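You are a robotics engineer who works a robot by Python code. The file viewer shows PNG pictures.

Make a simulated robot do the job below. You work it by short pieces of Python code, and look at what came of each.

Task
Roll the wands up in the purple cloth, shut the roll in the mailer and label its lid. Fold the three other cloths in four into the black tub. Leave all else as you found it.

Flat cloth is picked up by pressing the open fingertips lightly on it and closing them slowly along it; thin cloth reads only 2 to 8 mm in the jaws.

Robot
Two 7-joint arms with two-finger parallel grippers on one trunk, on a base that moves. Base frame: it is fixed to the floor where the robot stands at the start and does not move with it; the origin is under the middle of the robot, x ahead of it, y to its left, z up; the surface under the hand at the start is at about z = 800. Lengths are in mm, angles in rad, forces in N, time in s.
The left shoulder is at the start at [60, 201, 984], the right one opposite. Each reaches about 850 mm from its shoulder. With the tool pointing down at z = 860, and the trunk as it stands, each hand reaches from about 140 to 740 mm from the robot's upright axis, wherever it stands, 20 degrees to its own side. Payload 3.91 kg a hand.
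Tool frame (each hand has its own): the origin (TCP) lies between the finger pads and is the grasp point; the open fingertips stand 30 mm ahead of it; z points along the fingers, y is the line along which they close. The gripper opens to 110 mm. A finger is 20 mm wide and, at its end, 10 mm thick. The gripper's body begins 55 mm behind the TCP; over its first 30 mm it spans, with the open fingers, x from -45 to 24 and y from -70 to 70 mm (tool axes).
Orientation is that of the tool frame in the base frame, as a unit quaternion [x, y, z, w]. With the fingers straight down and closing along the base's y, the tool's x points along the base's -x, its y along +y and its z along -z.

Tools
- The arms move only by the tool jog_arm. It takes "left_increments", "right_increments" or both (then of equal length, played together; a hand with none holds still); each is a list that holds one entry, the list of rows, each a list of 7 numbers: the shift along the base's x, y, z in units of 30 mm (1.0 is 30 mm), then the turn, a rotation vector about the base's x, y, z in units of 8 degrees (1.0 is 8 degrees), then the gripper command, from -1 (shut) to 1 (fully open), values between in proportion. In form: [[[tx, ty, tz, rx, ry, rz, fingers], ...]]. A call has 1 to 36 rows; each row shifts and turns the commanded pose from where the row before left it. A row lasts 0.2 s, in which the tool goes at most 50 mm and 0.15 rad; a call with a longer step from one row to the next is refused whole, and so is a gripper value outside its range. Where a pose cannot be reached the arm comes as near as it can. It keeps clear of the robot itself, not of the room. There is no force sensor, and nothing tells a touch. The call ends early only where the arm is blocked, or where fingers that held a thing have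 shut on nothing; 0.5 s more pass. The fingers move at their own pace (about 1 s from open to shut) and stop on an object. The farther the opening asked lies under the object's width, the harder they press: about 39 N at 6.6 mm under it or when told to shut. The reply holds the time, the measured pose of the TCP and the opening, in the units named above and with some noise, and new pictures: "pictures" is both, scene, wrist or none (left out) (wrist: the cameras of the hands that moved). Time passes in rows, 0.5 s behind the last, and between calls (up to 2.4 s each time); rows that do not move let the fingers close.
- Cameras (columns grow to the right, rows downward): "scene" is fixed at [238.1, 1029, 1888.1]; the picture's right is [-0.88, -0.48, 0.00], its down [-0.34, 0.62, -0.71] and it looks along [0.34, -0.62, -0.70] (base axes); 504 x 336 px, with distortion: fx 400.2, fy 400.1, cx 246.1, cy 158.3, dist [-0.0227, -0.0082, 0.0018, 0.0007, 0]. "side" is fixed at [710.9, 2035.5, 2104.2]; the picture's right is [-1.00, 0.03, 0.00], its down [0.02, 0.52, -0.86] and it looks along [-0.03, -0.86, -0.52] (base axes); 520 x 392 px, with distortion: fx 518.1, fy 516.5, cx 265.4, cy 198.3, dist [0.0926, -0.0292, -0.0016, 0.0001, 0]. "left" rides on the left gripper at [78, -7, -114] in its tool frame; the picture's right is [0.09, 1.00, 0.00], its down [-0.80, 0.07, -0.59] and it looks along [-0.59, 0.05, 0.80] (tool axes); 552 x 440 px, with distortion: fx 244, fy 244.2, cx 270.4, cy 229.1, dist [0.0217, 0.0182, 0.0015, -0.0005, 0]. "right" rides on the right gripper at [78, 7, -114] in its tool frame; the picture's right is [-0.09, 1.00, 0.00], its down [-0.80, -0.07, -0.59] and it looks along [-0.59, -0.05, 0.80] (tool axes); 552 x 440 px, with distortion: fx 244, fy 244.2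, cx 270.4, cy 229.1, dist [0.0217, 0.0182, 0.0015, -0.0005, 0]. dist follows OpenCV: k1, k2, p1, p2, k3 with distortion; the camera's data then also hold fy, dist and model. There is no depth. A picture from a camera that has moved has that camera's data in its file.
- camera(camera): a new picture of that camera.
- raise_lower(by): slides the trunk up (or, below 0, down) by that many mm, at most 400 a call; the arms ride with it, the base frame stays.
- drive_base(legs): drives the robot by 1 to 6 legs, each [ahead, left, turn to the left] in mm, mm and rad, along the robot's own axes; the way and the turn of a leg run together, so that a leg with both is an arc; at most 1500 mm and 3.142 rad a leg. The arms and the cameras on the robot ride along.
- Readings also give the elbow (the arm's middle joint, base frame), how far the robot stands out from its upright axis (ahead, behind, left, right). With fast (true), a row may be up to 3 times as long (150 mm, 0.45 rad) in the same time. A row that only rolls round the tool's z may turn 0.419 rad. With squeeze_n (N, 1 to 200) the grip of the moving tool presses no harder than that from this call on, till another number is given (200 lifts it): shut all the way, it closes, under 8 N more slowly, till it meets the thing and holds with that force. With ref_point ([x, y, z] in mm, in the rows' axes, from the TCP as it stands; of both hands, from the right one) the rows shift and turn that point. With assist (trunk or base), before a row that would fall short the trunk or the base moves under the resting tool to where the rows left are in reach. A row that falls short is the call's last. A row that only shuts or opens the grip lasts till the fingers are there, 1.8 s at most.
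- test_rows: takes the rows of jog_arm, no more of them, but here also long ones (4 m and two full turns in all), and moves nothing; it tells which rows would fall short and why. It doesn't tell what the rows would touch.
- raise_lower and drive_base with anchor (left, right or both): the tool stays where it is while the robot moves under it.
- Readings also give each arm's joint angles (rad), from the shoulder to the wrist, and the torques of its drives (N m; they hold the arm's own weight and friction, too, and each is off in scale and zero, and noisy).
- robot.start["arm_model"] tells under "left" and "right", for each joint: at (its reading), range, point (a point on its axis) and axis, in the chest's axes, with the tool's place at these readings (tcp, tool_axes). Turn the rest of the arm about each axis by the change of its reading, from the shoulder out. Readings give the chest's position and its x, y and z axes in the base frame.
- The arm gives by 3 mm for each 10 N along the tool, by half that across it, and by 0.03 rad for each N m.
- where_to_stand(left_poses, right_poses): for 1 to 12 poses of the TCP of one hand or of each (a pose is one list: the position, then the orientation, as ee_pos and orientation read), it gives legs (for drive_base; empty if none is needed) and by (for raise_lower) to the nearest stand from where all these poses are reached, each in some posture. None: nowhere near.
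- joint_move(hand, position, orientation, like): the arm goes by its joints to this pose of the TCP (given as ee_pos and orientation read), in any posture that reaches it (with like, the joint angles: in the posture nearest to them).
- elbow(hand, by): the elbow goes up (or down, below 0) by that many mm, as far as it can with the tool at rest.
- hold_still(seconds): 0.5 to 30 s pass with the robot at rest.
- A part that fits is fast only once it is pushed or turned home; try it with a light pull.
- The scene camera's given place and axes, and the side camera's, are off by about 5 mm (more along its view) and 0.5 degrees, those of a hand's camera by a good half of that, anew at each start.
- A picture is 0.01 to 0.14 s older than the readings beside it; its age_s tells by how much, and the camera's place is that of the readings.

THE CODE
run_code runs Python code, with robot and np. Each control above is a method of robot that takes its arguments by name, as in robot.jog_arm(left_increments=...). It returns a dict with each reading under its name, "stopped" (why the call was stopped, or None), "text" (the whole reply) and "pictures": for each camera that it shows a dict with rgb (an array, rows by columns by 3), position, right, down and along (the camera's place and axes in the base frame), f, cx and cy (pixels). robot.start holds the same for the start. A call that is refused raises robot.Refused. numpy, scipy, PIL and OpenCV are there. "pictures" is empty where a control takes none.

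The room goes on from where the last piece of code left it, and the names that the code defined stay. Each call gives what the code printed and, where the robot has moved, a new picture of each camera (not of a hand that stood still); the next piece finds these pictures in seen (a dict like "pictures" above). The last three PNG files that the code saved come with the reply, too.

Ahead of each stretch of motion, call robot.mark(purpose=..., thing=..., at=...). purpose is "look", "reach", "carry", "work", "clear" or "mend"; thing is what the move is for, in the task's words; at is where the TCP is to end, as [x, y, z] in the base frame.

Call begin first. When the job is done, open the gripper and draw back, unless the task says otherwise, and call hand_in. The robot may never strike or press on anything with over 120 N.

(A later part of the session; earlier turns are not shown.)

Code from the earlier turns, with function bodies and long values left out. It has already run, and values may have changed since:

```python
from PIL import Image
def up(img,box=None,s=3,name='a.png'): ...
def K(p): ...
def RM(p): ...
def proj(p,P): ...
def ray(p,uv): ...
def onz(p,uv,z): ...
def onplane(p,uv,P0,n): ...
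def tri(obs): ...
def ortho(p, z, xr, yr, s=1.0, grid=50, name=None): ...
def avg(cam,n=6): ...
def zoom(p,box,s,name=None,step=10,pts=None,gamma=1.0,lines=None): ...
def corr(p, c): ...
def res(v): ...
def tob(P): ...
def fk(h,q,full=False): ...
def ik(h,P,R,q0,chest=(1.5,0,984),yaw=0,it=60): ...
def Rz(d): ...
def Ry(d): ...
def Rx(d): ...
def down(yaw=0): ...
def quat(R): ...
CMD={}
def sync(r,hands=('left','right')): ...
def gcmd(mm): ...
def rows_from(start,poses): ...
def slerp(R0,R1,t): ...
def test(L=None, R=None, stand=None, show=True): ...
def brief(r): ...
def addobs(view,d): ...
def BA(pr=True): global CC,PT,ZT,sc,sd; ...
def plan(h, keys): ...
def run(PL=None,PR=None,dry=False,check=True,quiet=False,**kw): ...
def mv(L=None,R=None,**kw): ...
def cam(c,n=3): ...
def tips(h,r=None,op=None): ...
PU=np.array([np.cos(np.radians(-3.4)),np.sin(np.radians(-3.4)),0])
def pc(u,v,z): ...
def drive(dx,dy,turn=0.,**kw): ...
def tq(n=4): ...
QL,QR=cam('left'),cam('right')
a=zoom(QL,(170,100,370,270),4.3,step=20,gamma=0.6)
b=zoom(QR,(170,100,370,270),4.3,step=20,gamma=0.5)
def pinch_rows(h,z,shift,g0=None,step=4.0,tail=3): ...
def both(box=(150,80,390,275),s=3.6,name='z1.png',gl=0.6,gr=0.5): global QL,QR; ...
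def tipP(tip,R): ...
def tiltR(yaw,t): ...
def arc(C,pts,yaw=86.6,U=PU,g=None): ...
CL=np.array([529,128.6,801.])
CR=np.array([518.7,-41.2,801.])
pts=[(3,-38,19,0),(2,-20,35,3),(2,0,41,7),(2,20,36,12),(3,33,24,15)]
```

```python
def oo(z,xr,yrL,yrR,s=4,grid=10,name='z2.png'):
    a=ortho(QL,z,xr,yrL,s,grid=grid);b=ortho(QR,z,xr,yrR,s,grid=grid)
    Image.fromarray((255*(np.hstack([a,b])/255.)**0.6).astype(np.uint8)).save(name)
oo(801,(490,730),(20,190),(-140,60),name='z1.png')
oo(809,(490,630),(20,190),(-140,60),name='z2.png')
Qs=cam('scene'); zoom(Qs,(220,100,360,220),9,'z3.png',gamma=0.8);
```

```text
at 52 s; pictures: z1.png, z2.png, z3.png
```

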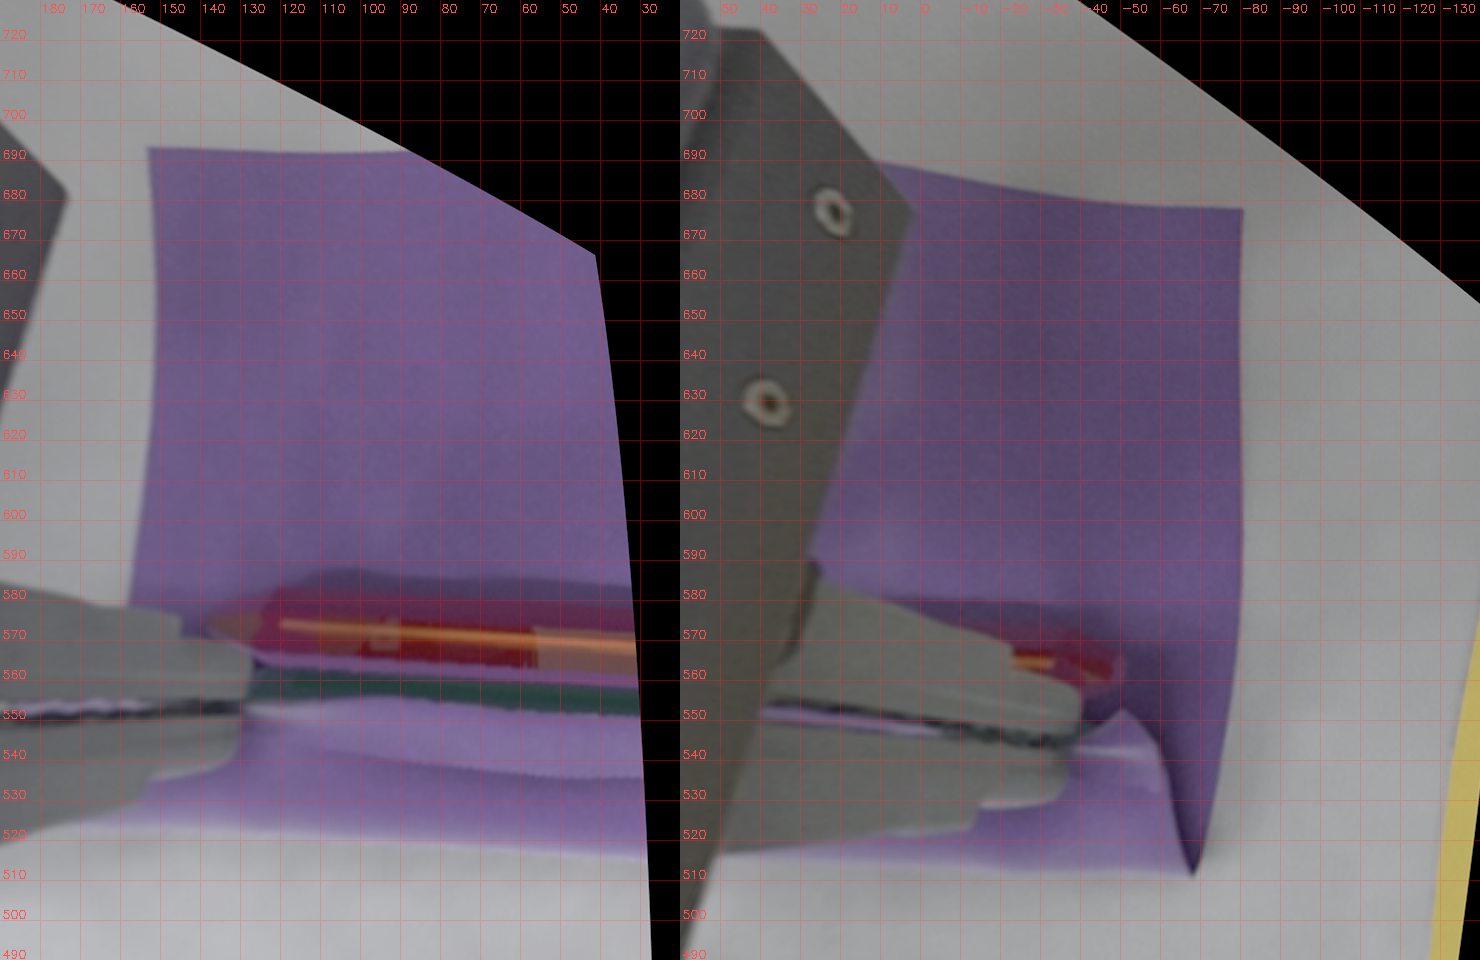

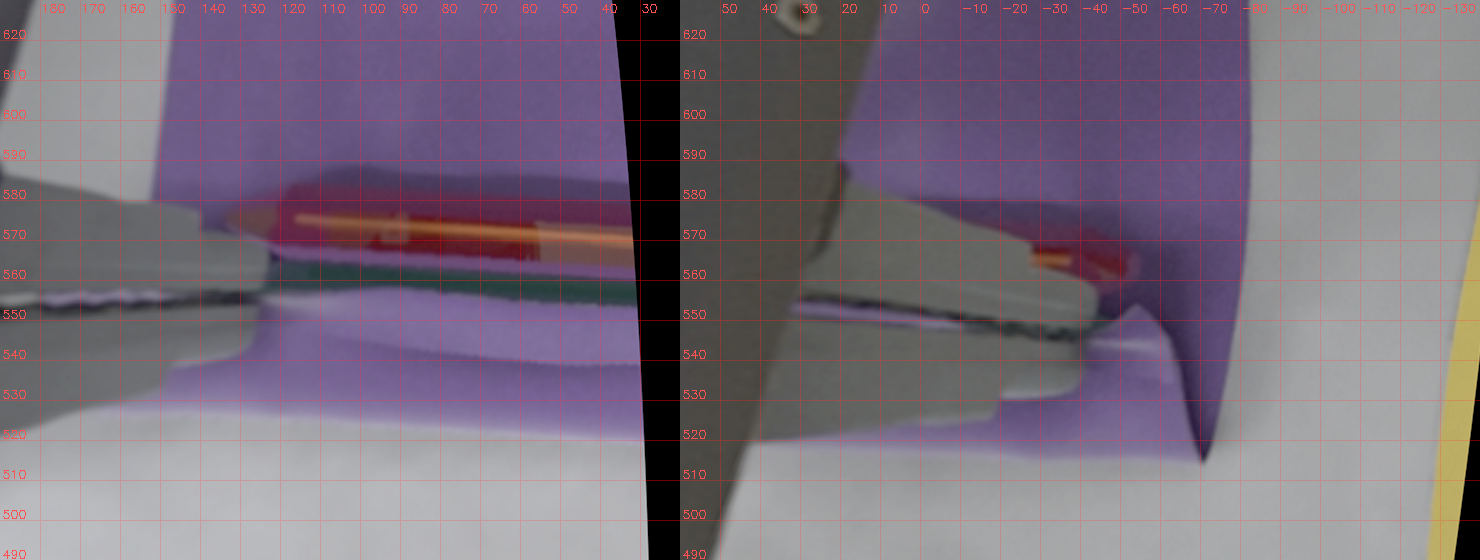

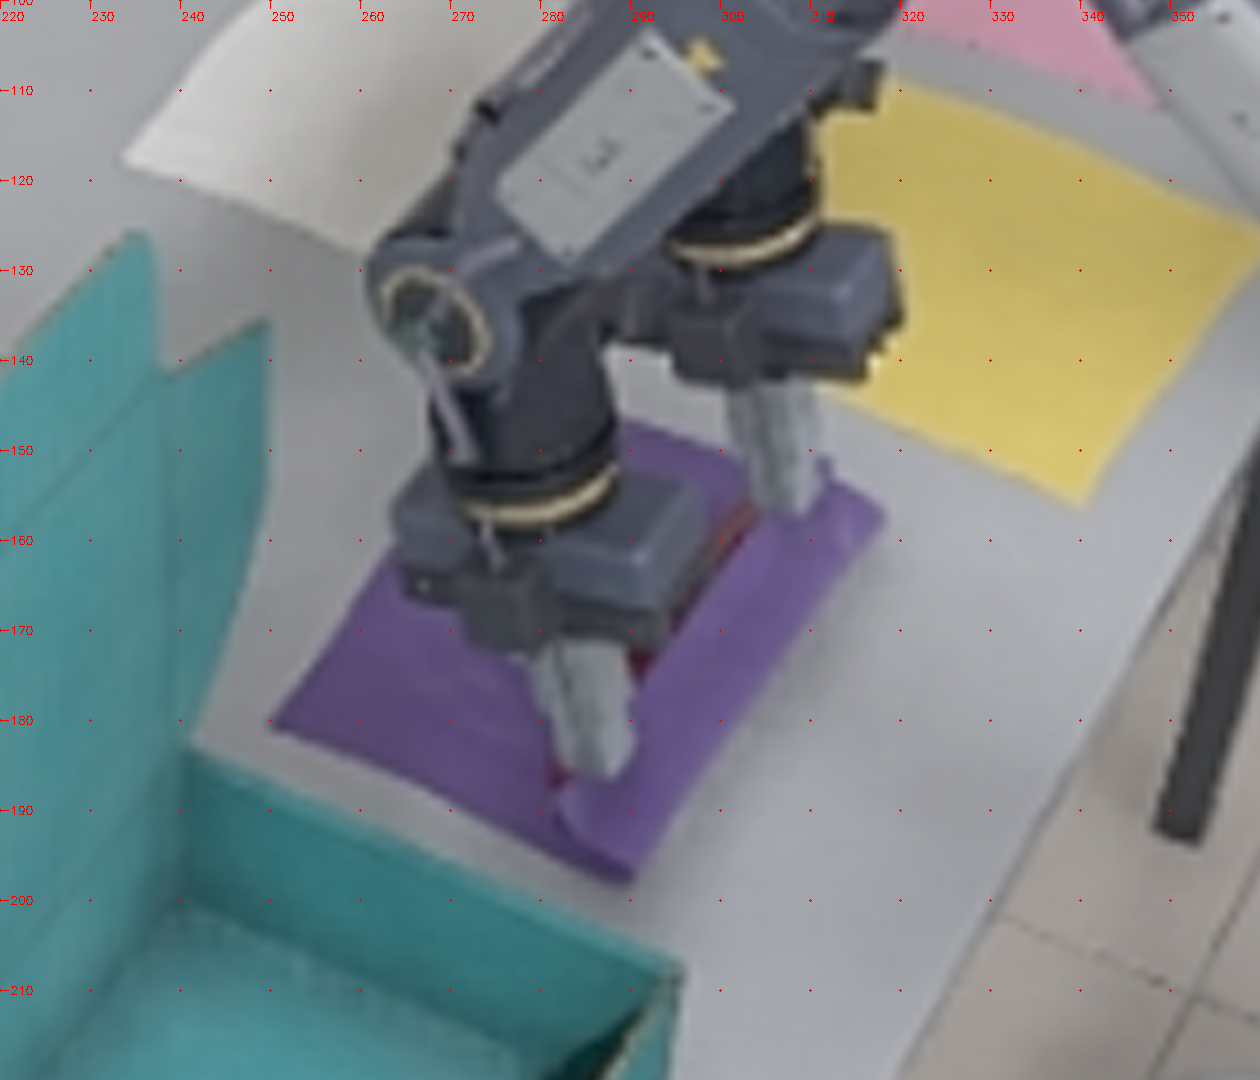

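```python
pts=[(3,42,22,15)]
robot.mark(purpose='work',thing='purple cloth',at=list(arc(CR,pts)[-1][1]))
kl=arc(CL,pts)+[(1,None,None,22),(2,None,None,22)]; kr=arc(CR,pts)+[(1,None,None,22),(2,None,None,22)]
r=mv(L=kl,R=kr)
both(box=(120,0,400,275),s=3.1)
```

```text
t 53.6 stopped: None
left [578.8, 125.2, 851.7] err [ 0.1 -0.4 -0.3] rot err [-0.   0.2  0.2] open 21.8 q [-0.157, 0.892, -0.34, 1.714, -0.159, 0.813, 1.588] tq [-4.32, -15.39, 0.49, -2.84, -0.01, 0.29, 0.01] elb [467.0, 135.0, 1317.0]
right [568.3, -44.4, 851.4] err [-0.1 -0.2 -0.6] rot err [0.1 0.1 0. ] open 21.8 q [-0.283, 1.196, 0.319, 1.454, -0.562, 1.004, -0.578] tq [-4.79, -16.08, 3.25, -2.66, 0.32, 0.06, 0.01] elb [509.9, -263.0, 1250.0]
base [148.9, -101.3, 0.004] chest [150.8, -100.9, 1103.3]
at 54 s; pictures: scene, right, left, side, z1.png
```

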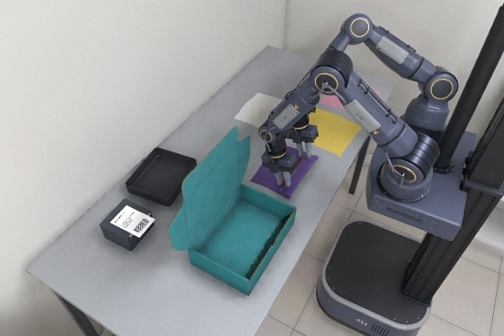

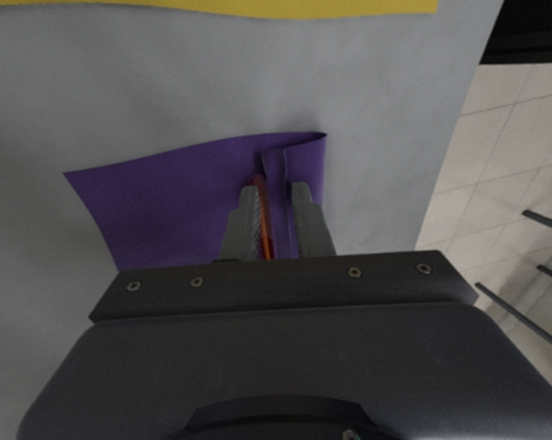

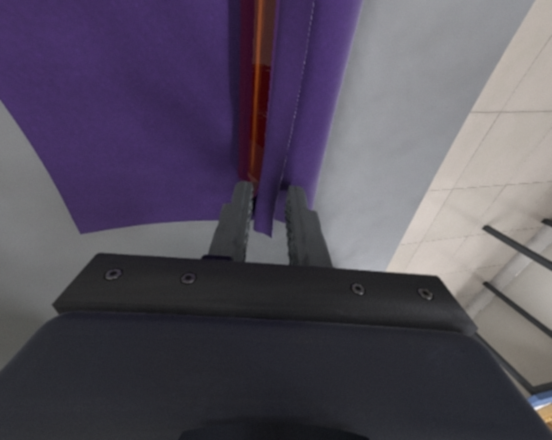

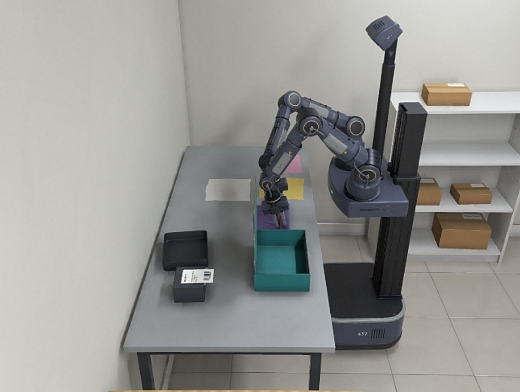

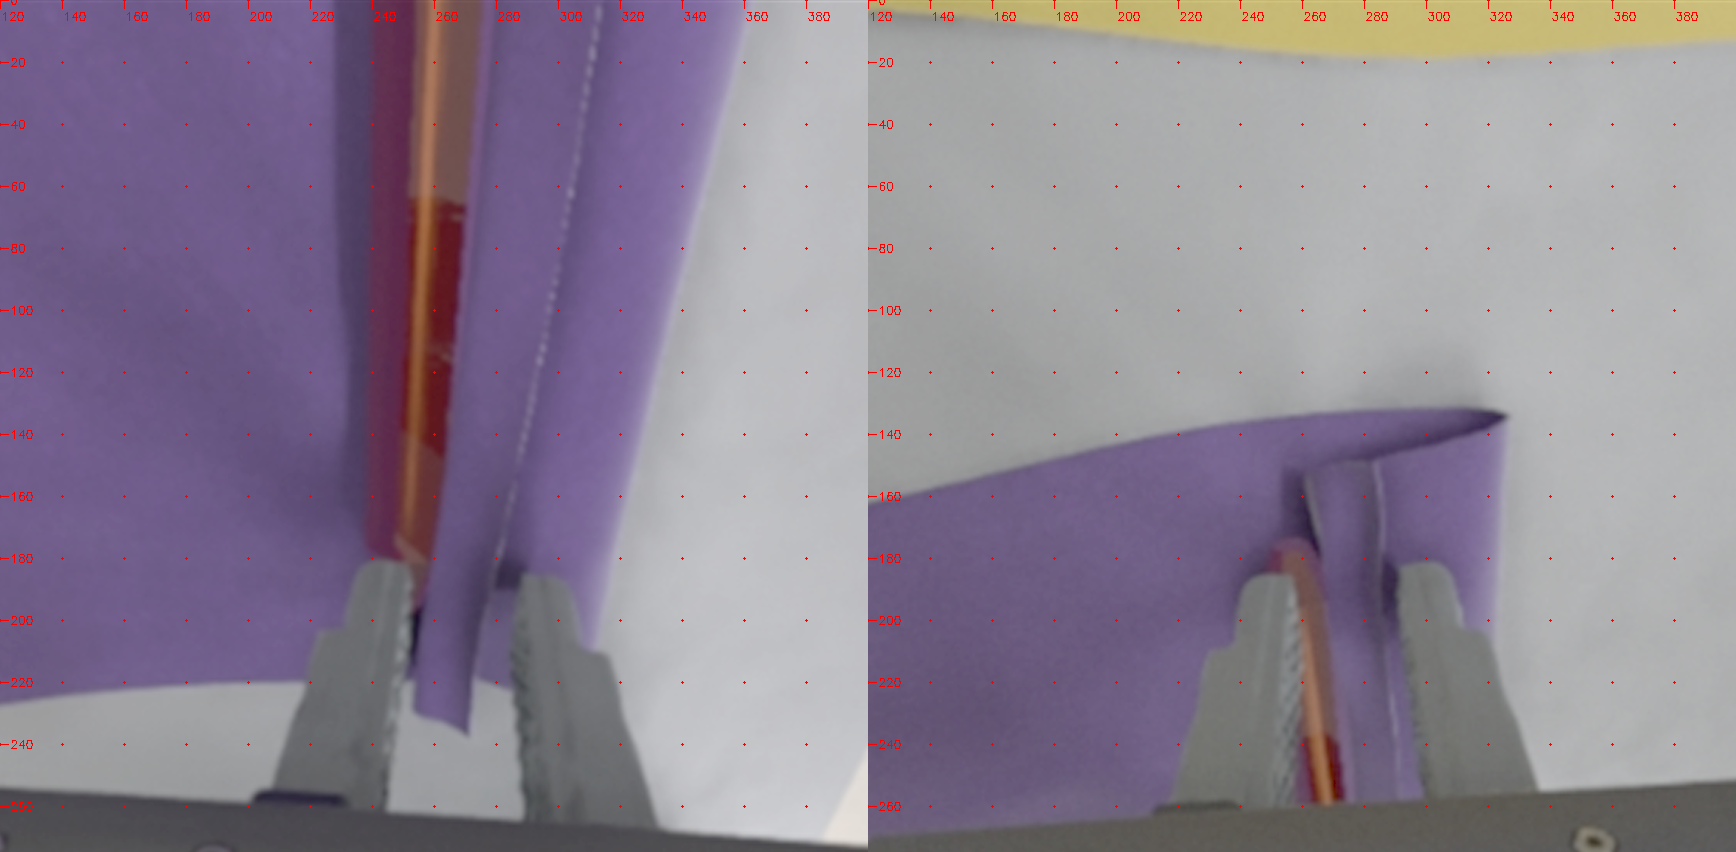

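```python
def K_(n,tip,R,g=None): return (n,tipP(tip,R),R,g)
def sweep(x0,y0,xe,ye):
    R5=tiltR(86.6,4); R0=down(86.6)
    return [K_(2,[x0+1.5,y0,819.8],R5,22),K_(2,[x0+16,y0-1,819.8],R0,22),K_(2,[x0+36,y0-2,819.8],R0,22),K_(3,[x0+68,ye+3,830],R0,18),K_(4,[xe,ye,822],R0,18)]
robot.mark(purpose='work',thing='purple cloth',at=[666,-60,852])
r=mv(L=sweep(571,125.5,679,108),R=sweep(560.6,-44,666,-60))
both(box=(150,0,450,275),s=2.9)
oo(801,(540,730),(0,170),(-140,40),name='z2.png')
```

```text
t 56.7 stopped: None
left [679.1, 107.8, 851.4] err [ 0.1 -0.2 -0.6] rot err [-0.1  0.2  0.2] open 17.8 q [-0.166, 0.962, -0.325, 1.52, -0.134, 0.681, 1.595] tq [-4.8, -16.64, 0.66, -4.2, -0.01, -0.15, -0.02] elb [481.0, 124.0, 1301.0]
right [666.5, -60.2, 851.5] err [ 0.5 -0.2 -0.5] rot err [0.1 0.4 0.1] open 17.8 q [-0.291, 1.213, 0.237, 1.295, -0.7, 0.927, -0.609] tq [-5.21, -17.43, 2.62, -3.21, 0.05, -0.24, 0.08] elb [511.0, -257.0, 1246.0]
base [148.8, -101.3, 0.004] chest [151.0, -101.0, 1103.0]
at 57 s; pictures: scene, right, left, side, z1.png, z2.png
```

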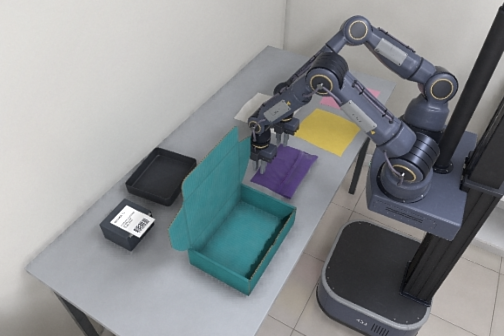

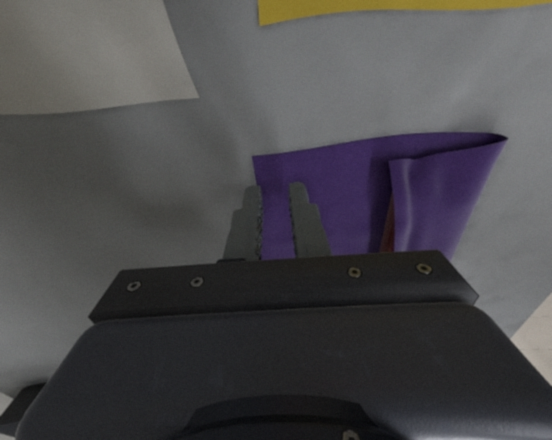

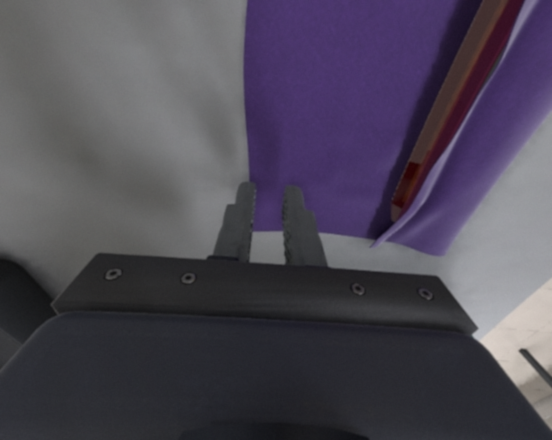

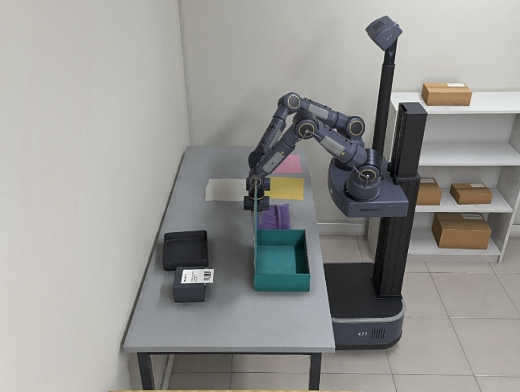

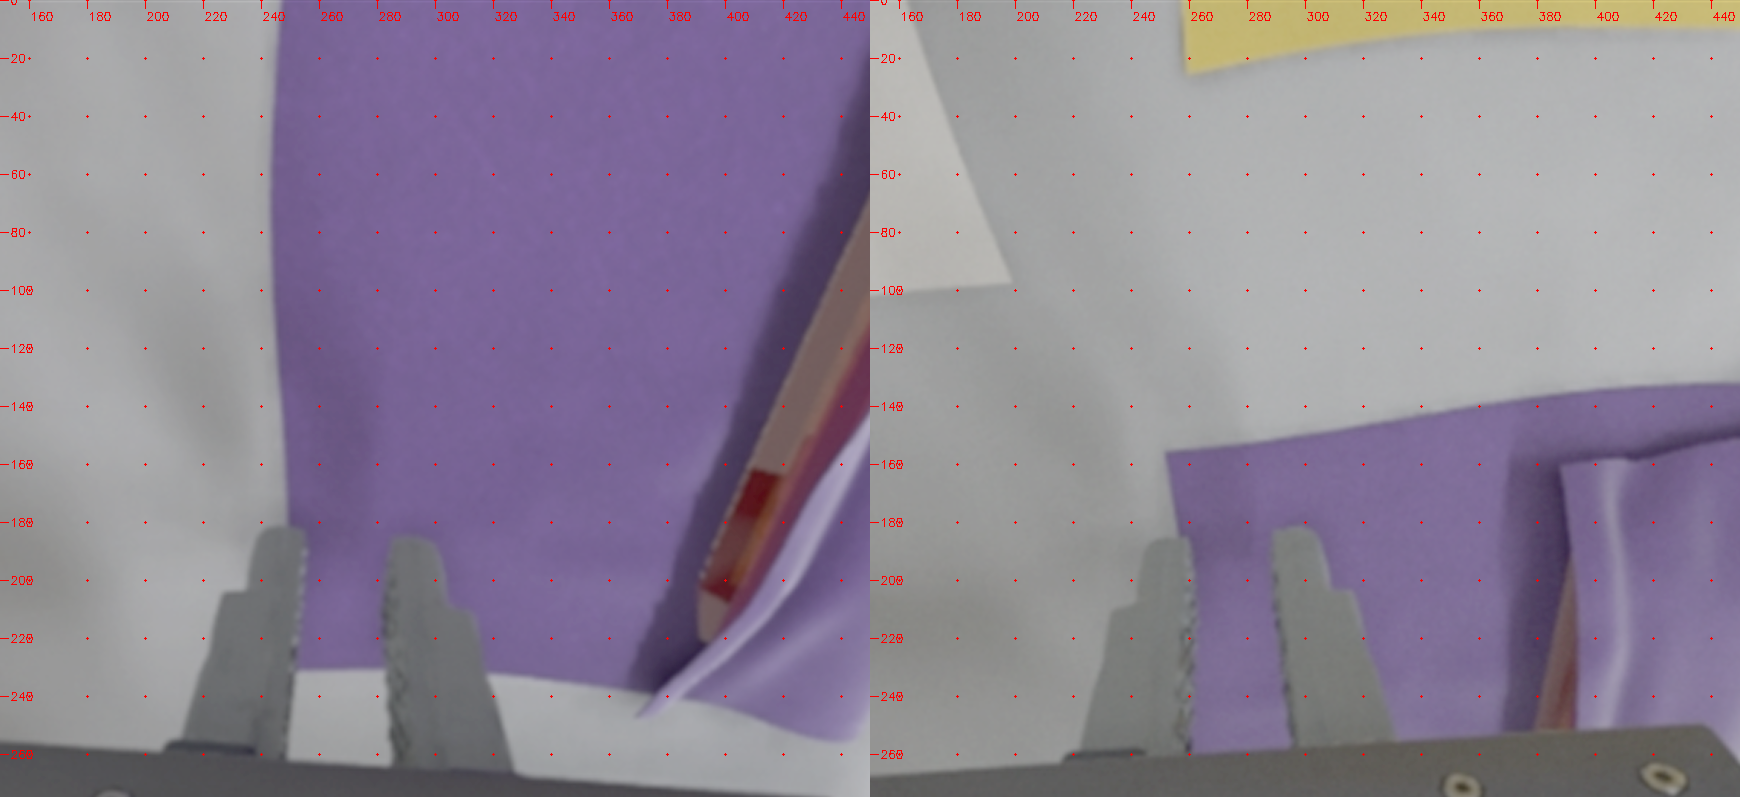

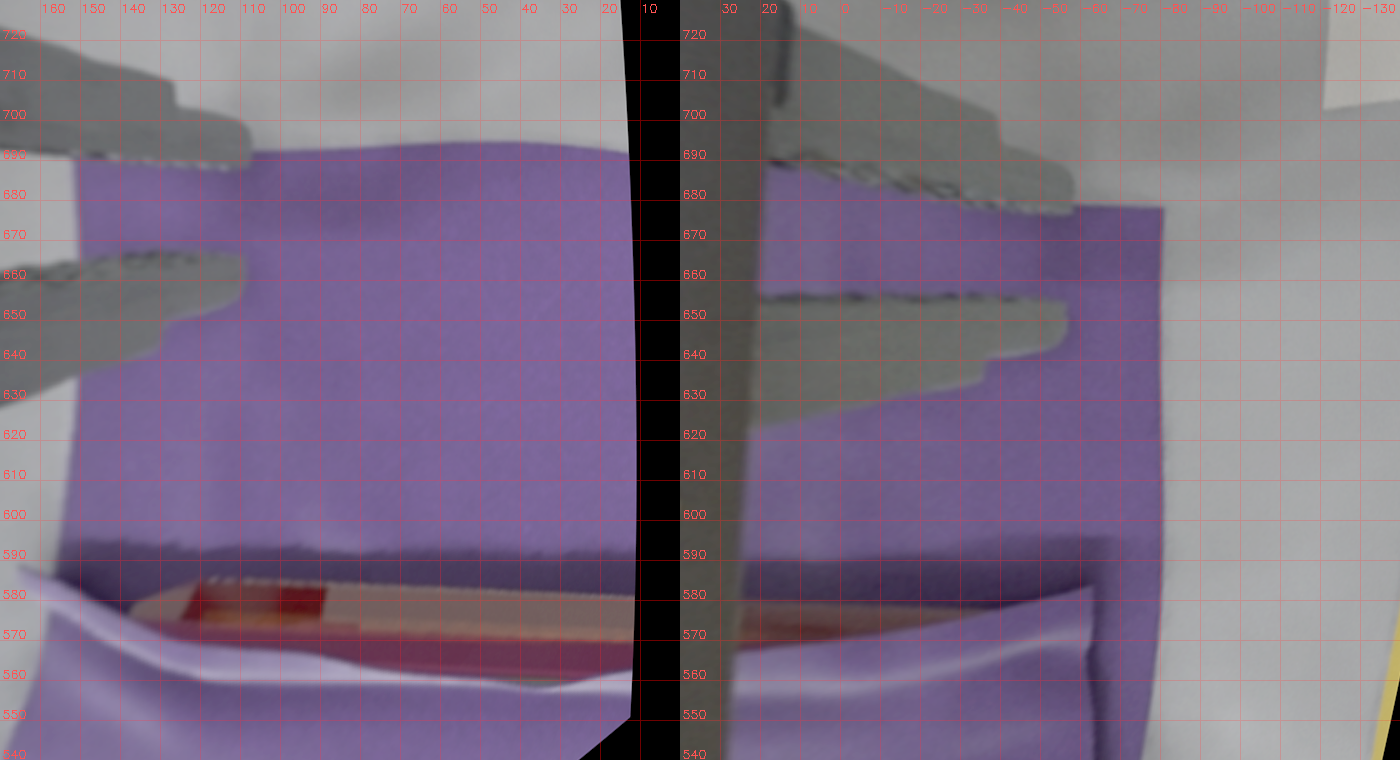

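```python
Qs=cam('scene',5); Qd=cam('side',5)
a=zoom(Qs,(240,130,330,210),9,gamma=0.7); b=zoom(Qd,(240,180,330,260),9,gamma=0.7)
Image.fromarray(np.hstack([a,b])).save('z1.png')
Image.fromarray(np.hstack([zoom(QL,(340,0,552,275),4,step=20,gamma=.6),zoom(QR,(340,0,552,275),4,step=20,gamma=.5)])).save('z2.png')
```

```text
at 57 s; pictures: z1.png, z2.png
```

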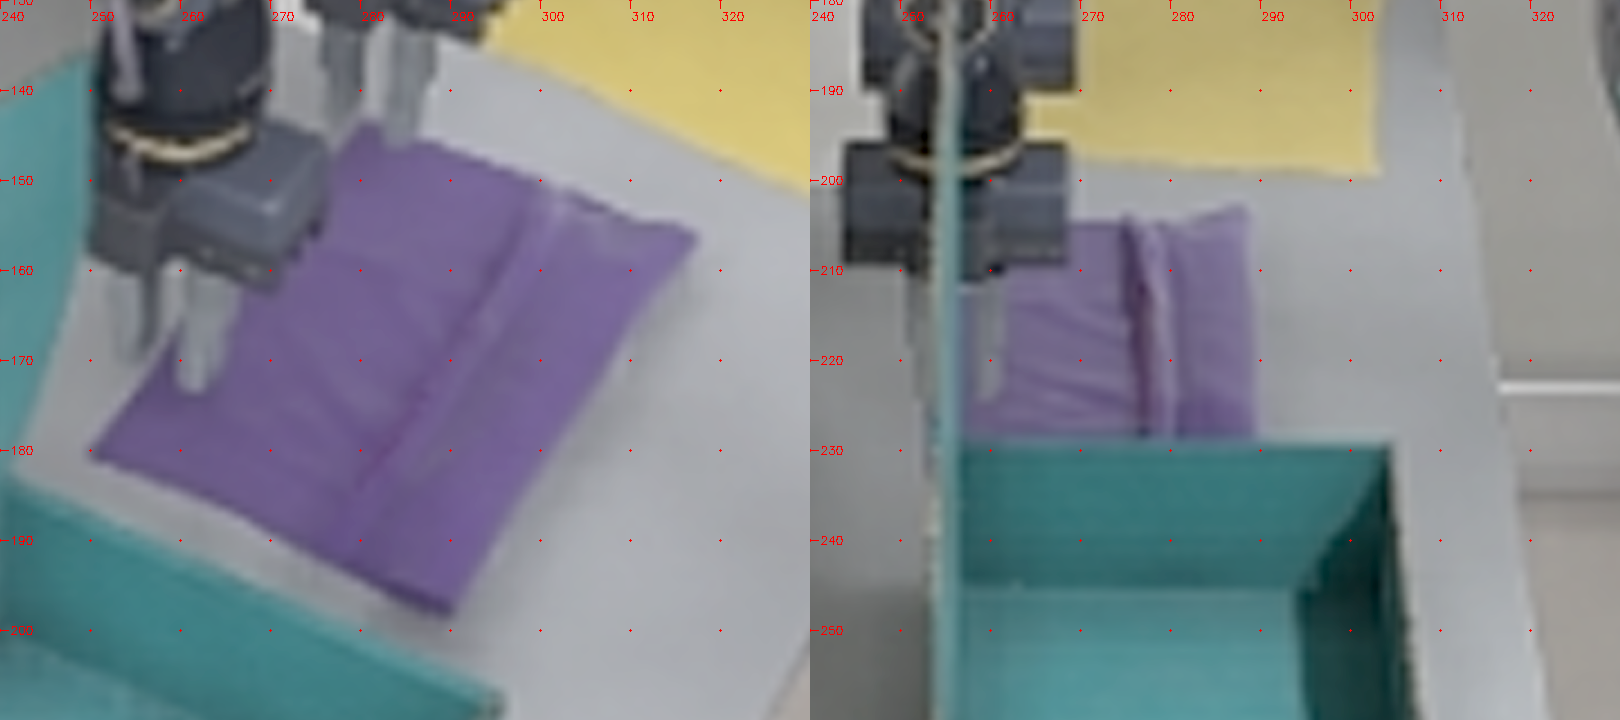

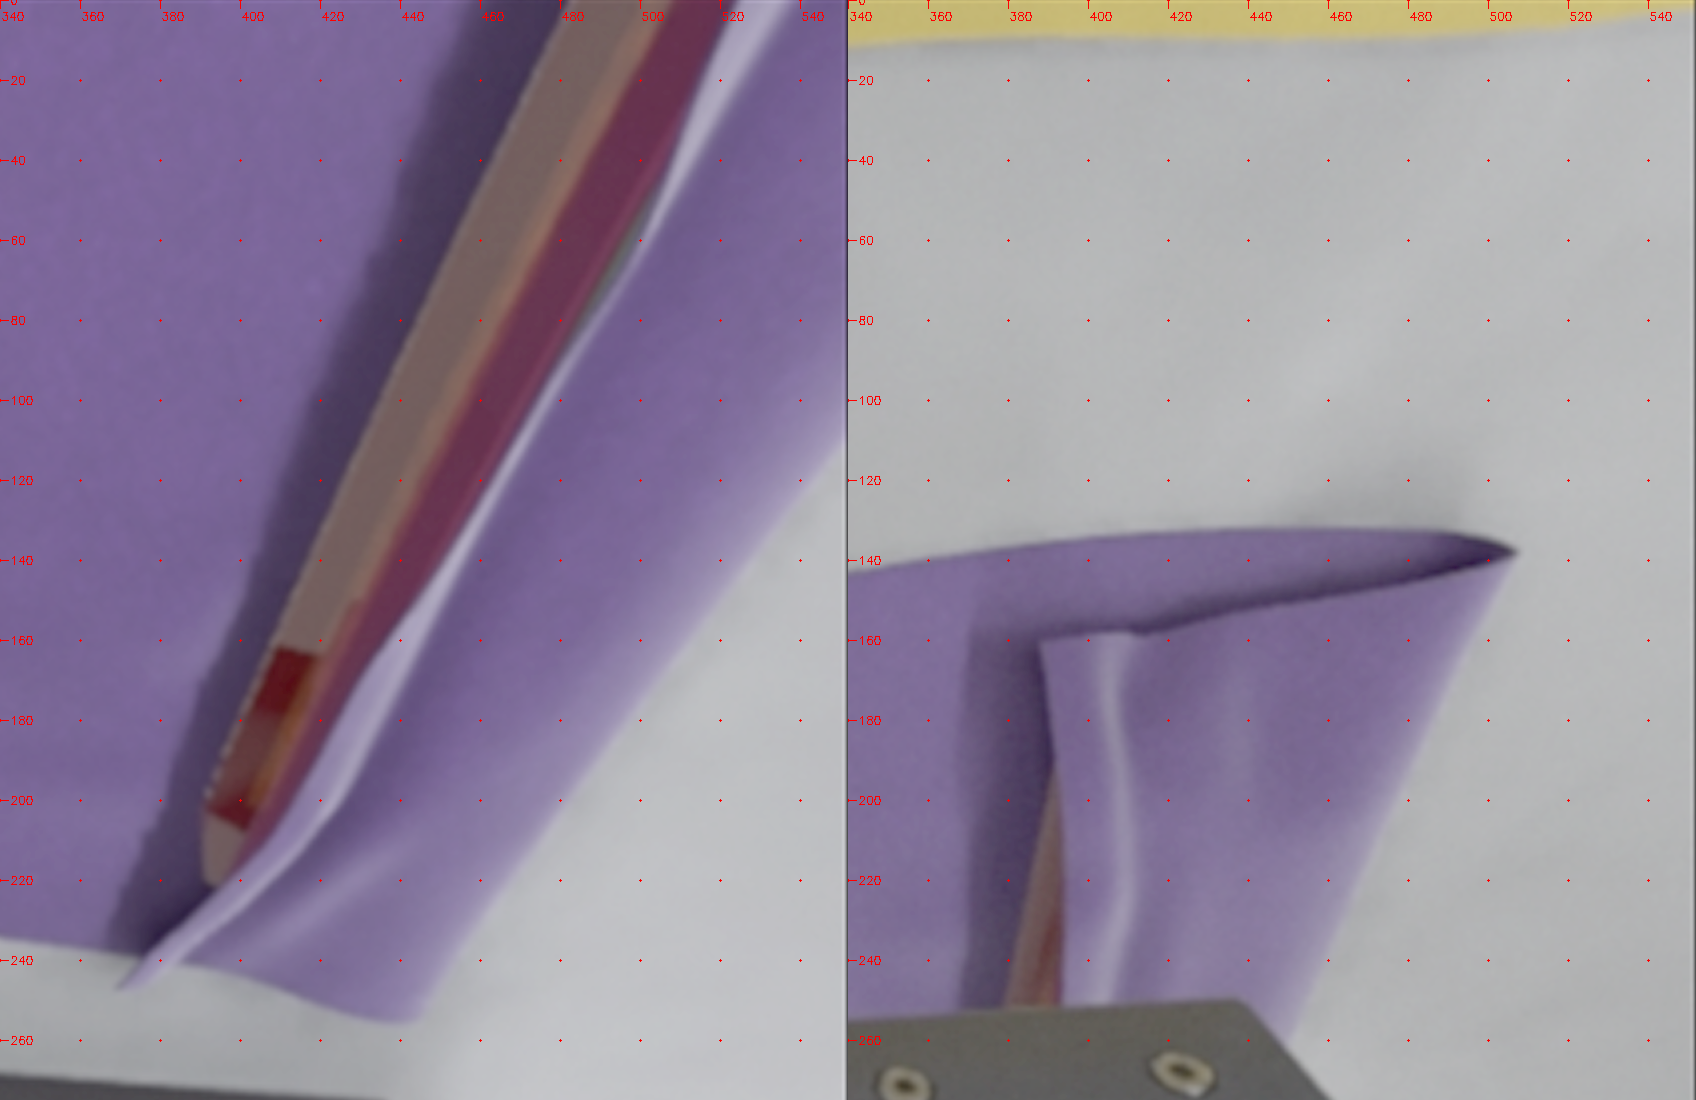

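```python
robot.mark(purpose='reach',thing='purple cloth',at=[660,-60,830])
def down_pinch(h,xy,z,shift,n=4,**kw):
    a=plan(h,[(n,[xy[0],xy[1],z+3.5],None,None),(2,[xy[0],xy[1],z],None,None)])
    old=CMD[h]; CMD[h]=[a[-1][0],a[-1][1],a[-1][2]]
    b=pinch_rows(h,z,shift,**kw); CMD[h]=old
    return a+[a[-1]]+b
r=run(down_pinch('left',(679,108),829.5,-PU*6,n=3),down_pinch('right',(665.7,-60),829.5,-PU*6,n=3))
both()
```

```text
t 59.9 stopped: None
left [673.9, 107.8, 831.3] err [ 0.9 -0.6  1.8] rot err [-0.1 -0.1  0.2] open 1.7 q [-0.154, 0.998, -0.325, 1.536, -0.131, 0.623, 1.593] tq [-3.81, -15.14, 0.23, -2.1, -0.03, 0.18, 0.0] elb [488.0, 122.0, 1290.0]
right [660.9, -59.5, 831.7] err [1.2 0.1 2.2] rot err [ 0.1 -0.2 -0.1] open 1.7 q [-0.297, 1.241, 0.215, 1.318, -0.721, 0.867, -0.578] tq [-4.25, -13.86, 2.12, -1.6, 0.32, 0.06, 0.04] elb [514.0, -252.0, 1238.0]
base [148.9, -101.3, 0.004] chest [150.6, -101.1, 1103.0]
at 60 s; pictures: scene, right, left, side, z1.png
```

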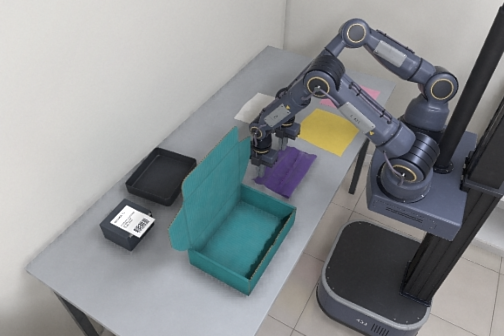

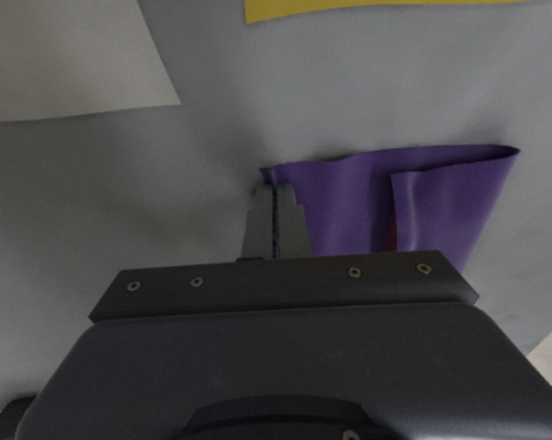

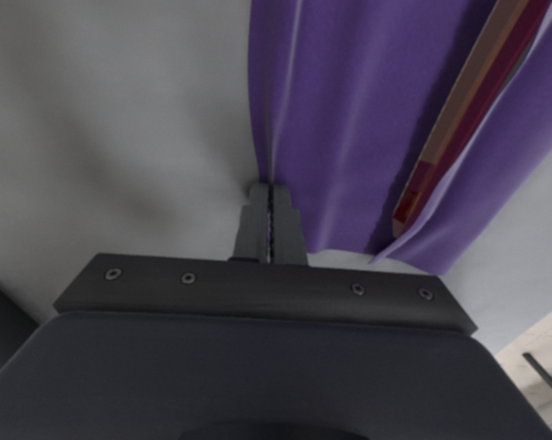

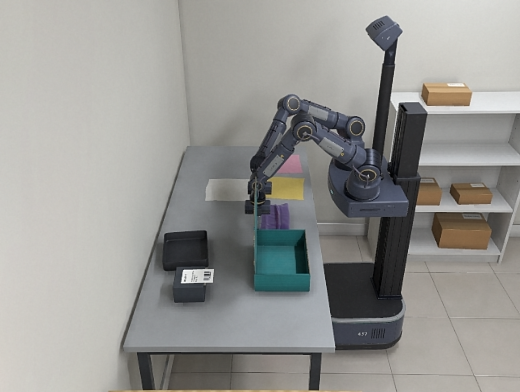

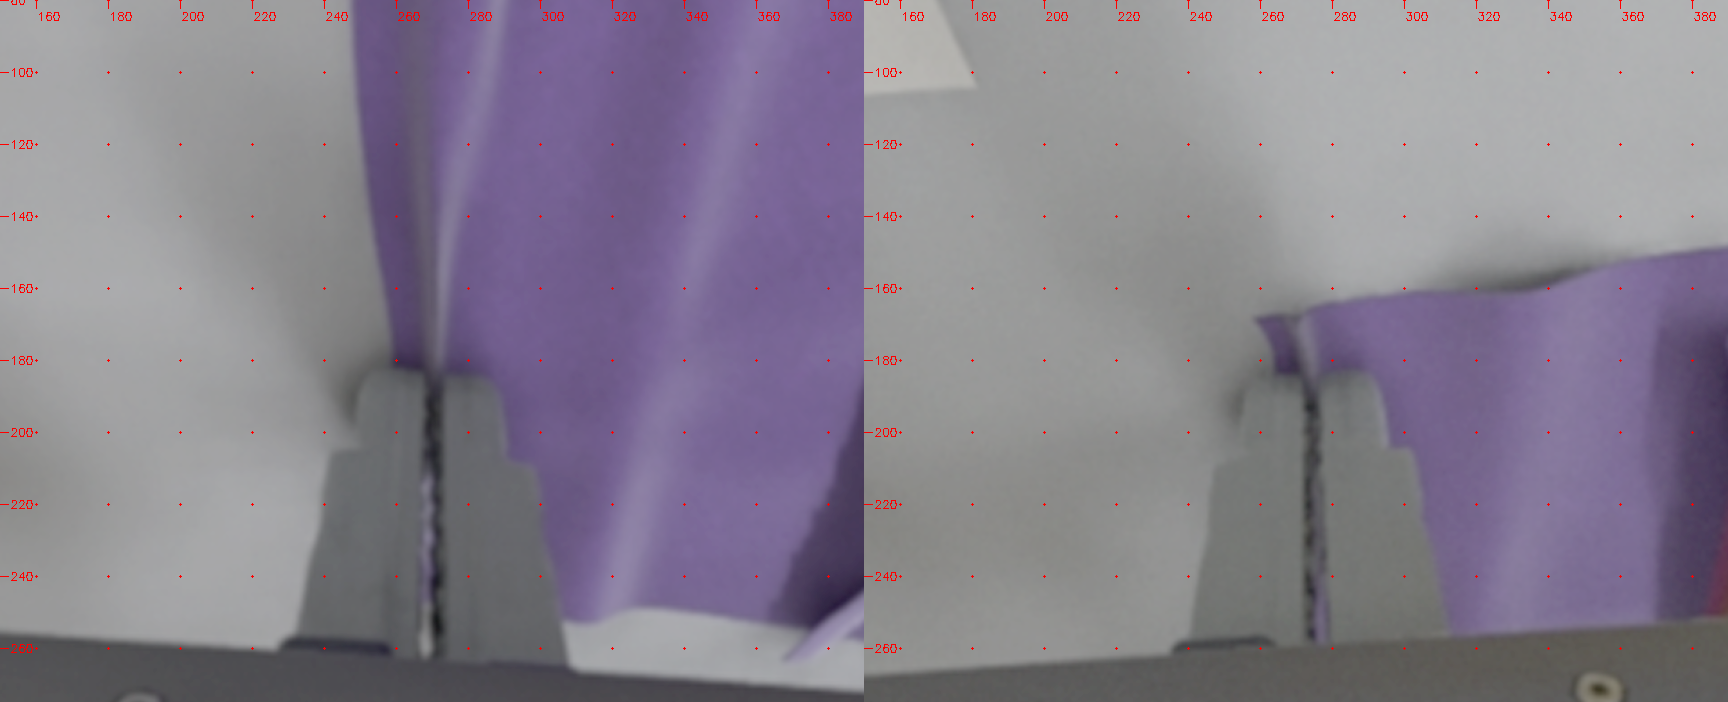

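```python
CL=np.array([579.6,113.6,801.]); CR=np.array([568.3,-54.2,801.])
pts=[(3,78,36,0),(2,48,70,0),(2,8,83,0),(2,-30,76,0),(2,-57,50,-2),(2,-69,24,-4),(2,-71,8,-5)]
robot.mark(purpose='work',thing='purple cloth',at=list(arc(CR,pts)[-1][1]))
r=mv(L=arc(CL,pts),R=arc(CR,pts))
both(box=(100,0,400,275),s=2.9)
oo(810,(470,630),(0,190),(-140,40),name='z2.png')
```

```text
t 63.3 stopped: None
left [506.0, 118.3, 838.5] err [-0.1  0.3 -0.4] rot err [ 0.1 -0.1  0.2] open 1.7 q [-0.269, 0.775, -0.464, 2.236, -0.25, 0.073, 1.686] tq [-2.96, -11.77, 0.33, -0.92, -0.07, -0.15, -0.06] elb [436.0, 124.0, 1352.0]
right [494.7, -50.1, 838.7] err [-0.1 -0.3 -0.2] rot err [-0.1  0.1  0.2] open 1.7 q [-0.642, 1.061, 0.047, 1.923, -0.904, 0.485, 0.016] tq [-2.71, -13.82, 1.51, -1.72, 0.17, 0.11, -0.01] elb [444.0, -193.0, 1319.0]
base [148.8, -101.3, 0.004] chest [150.1, -100.6, 1103.2]
at 63 s; pictures: scene, right, left, side, z1.png, z2.png
```

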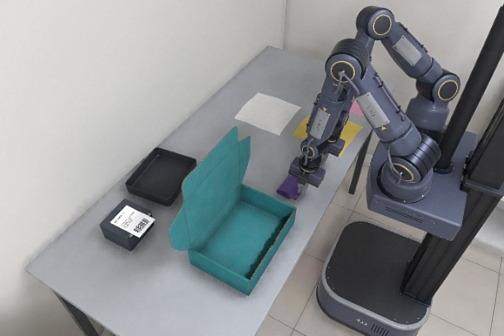

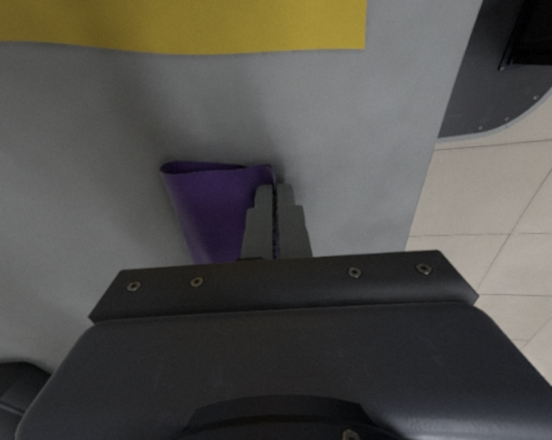

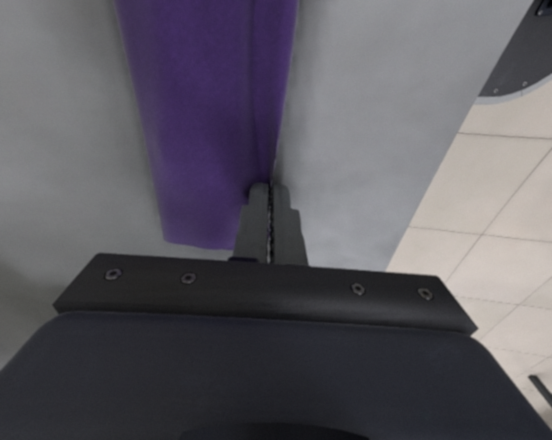

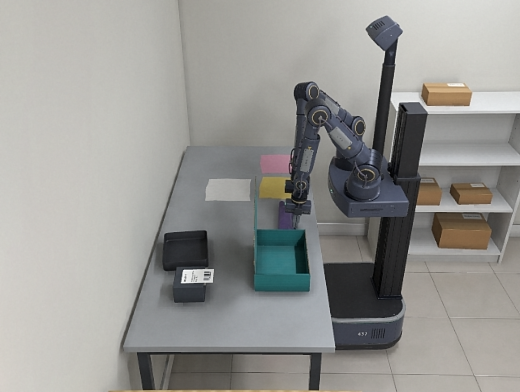

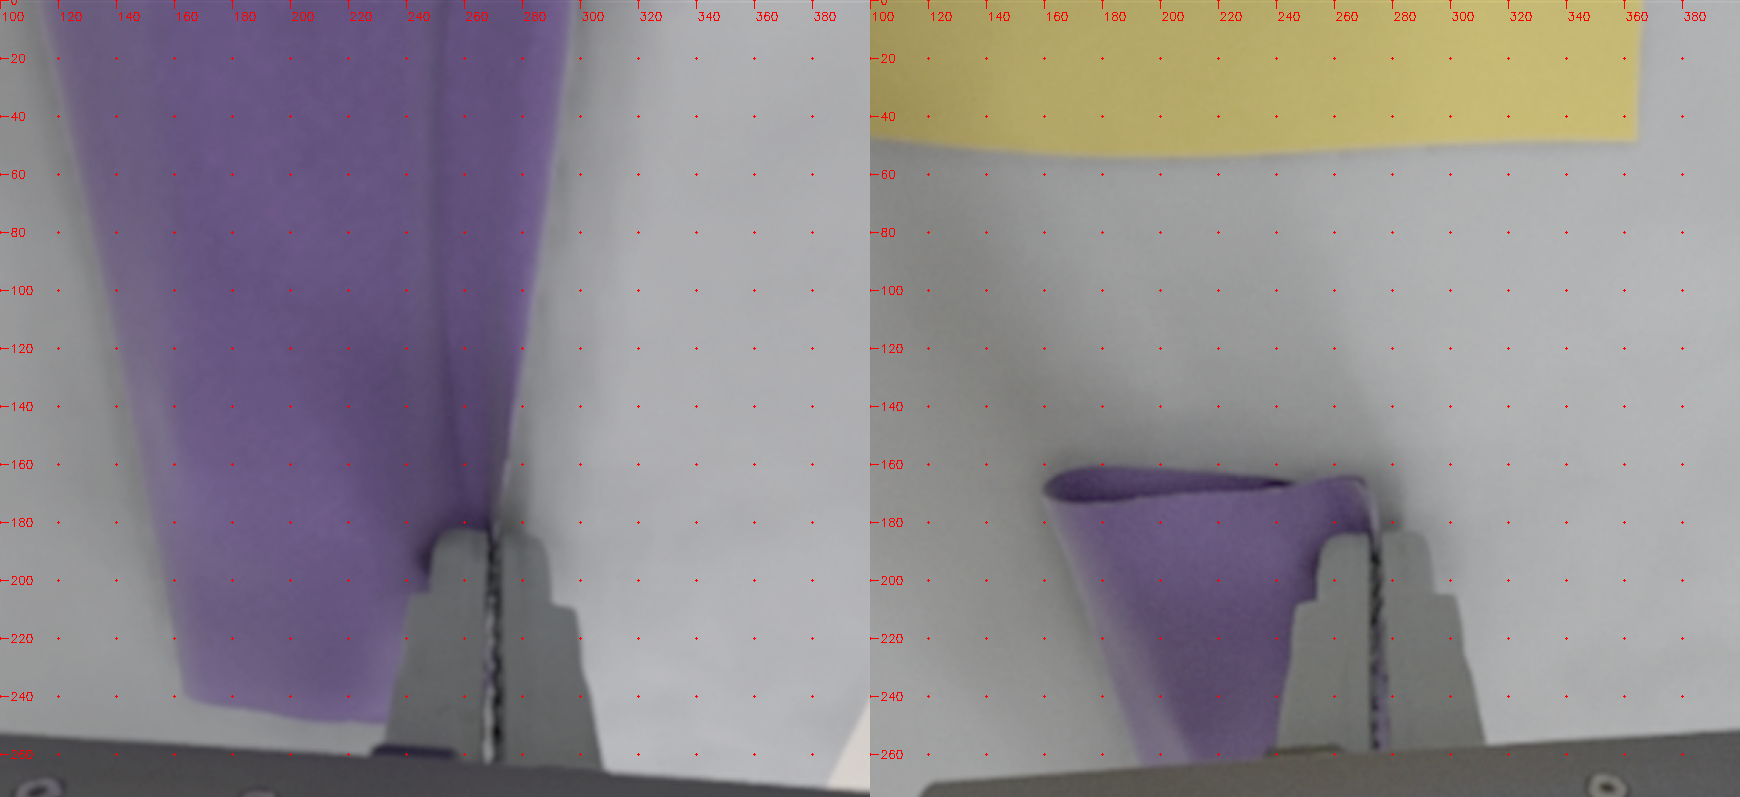

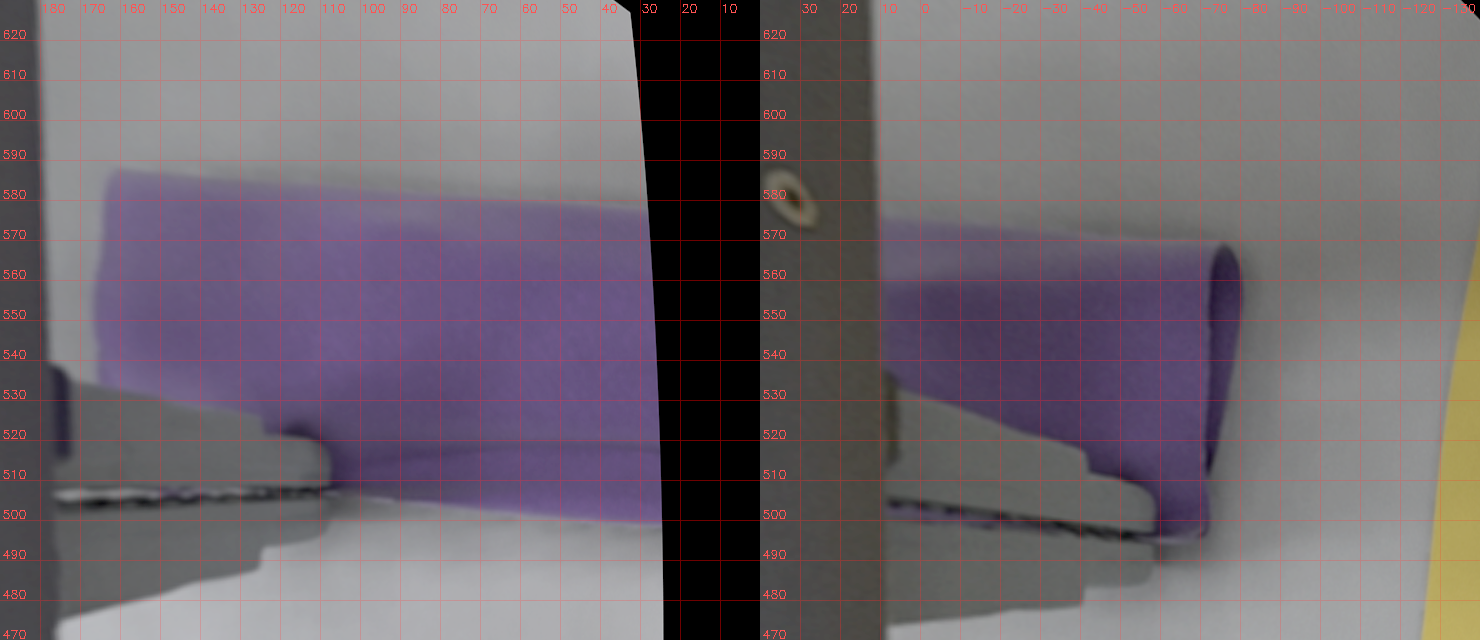

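```python
def release_sweep(h,dirn,yaw,U,zs=802.6,L=26,g=18,tilt=3):
    p,R,_=CMD[h]; t0=p+R[:,2]*30; U=np.array(U,float)*dirn
    R1=tiltR(yaw,-tilt*dirn)
    f=lambda d,z:np.r_[(t0+U*d)[:2],z]
    return [K_(1,f(0.5,t0[2]-1),R,g),K_(2,f(g/2-2,zs+2),slerp(R,R1,.7),g),K_(2,f(g/2+3,zs),R1,g),K_(3,f(g/2+L,zs),R1,g)],f,R1
robot.mark(purpose='work',thing='purple cloth',at=[462,-48,833])
kl,fl,R1=release_sweep('left',-1,86.6,PU,zs=803.0); kr,fr,_=release_sweep('right',-1,86.6,PU,zs=803.0)
kl+=[K_(4,fl(36,850),down(86.6),24)]; kr+=[K_(4,fr(36,850),down(86.6),24)]
r=mv(L=kl,R=kr)
both(box=(100,0,400,275),s=2.9)
oo(805,(450,630),(0,190),(-140,40),name='z2.png')
```

```text
t 66.3 stopped: None
left [472.8, 119.2, 880.3] err [ 0.  -0.7  0.3] rot err [-0.1  0.1  0.1] open 22.7 q [-0.337, 0.604, -0.492, 2.306, -0.29, 0.272, 1.714] tq [-2.46, -9.25, 0.48, -1.65, -0.04, 0.06, 0.05] elb [389.0, 136.0, 1387.0]
right [461.1, -48.2, 879.8] err [-0.4 -0.3 -0.2] rot err [0.  0.2 0.1] open 22.7 q [-0.586, 0.949, 0.19, 1.979, -0.775, 0.613, -0.07] tq [-2.87, -12.16, 2.08, -2.52, 0.14, -0.06, 0.02] elb [437.0, -227.0, 1341.0]
base [148.9, -101.3, 0.004] chest [150.0, -100.7, 1103.4]
at 66 s; pictures: scene, right, left, side, z1.png, z2.png
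```

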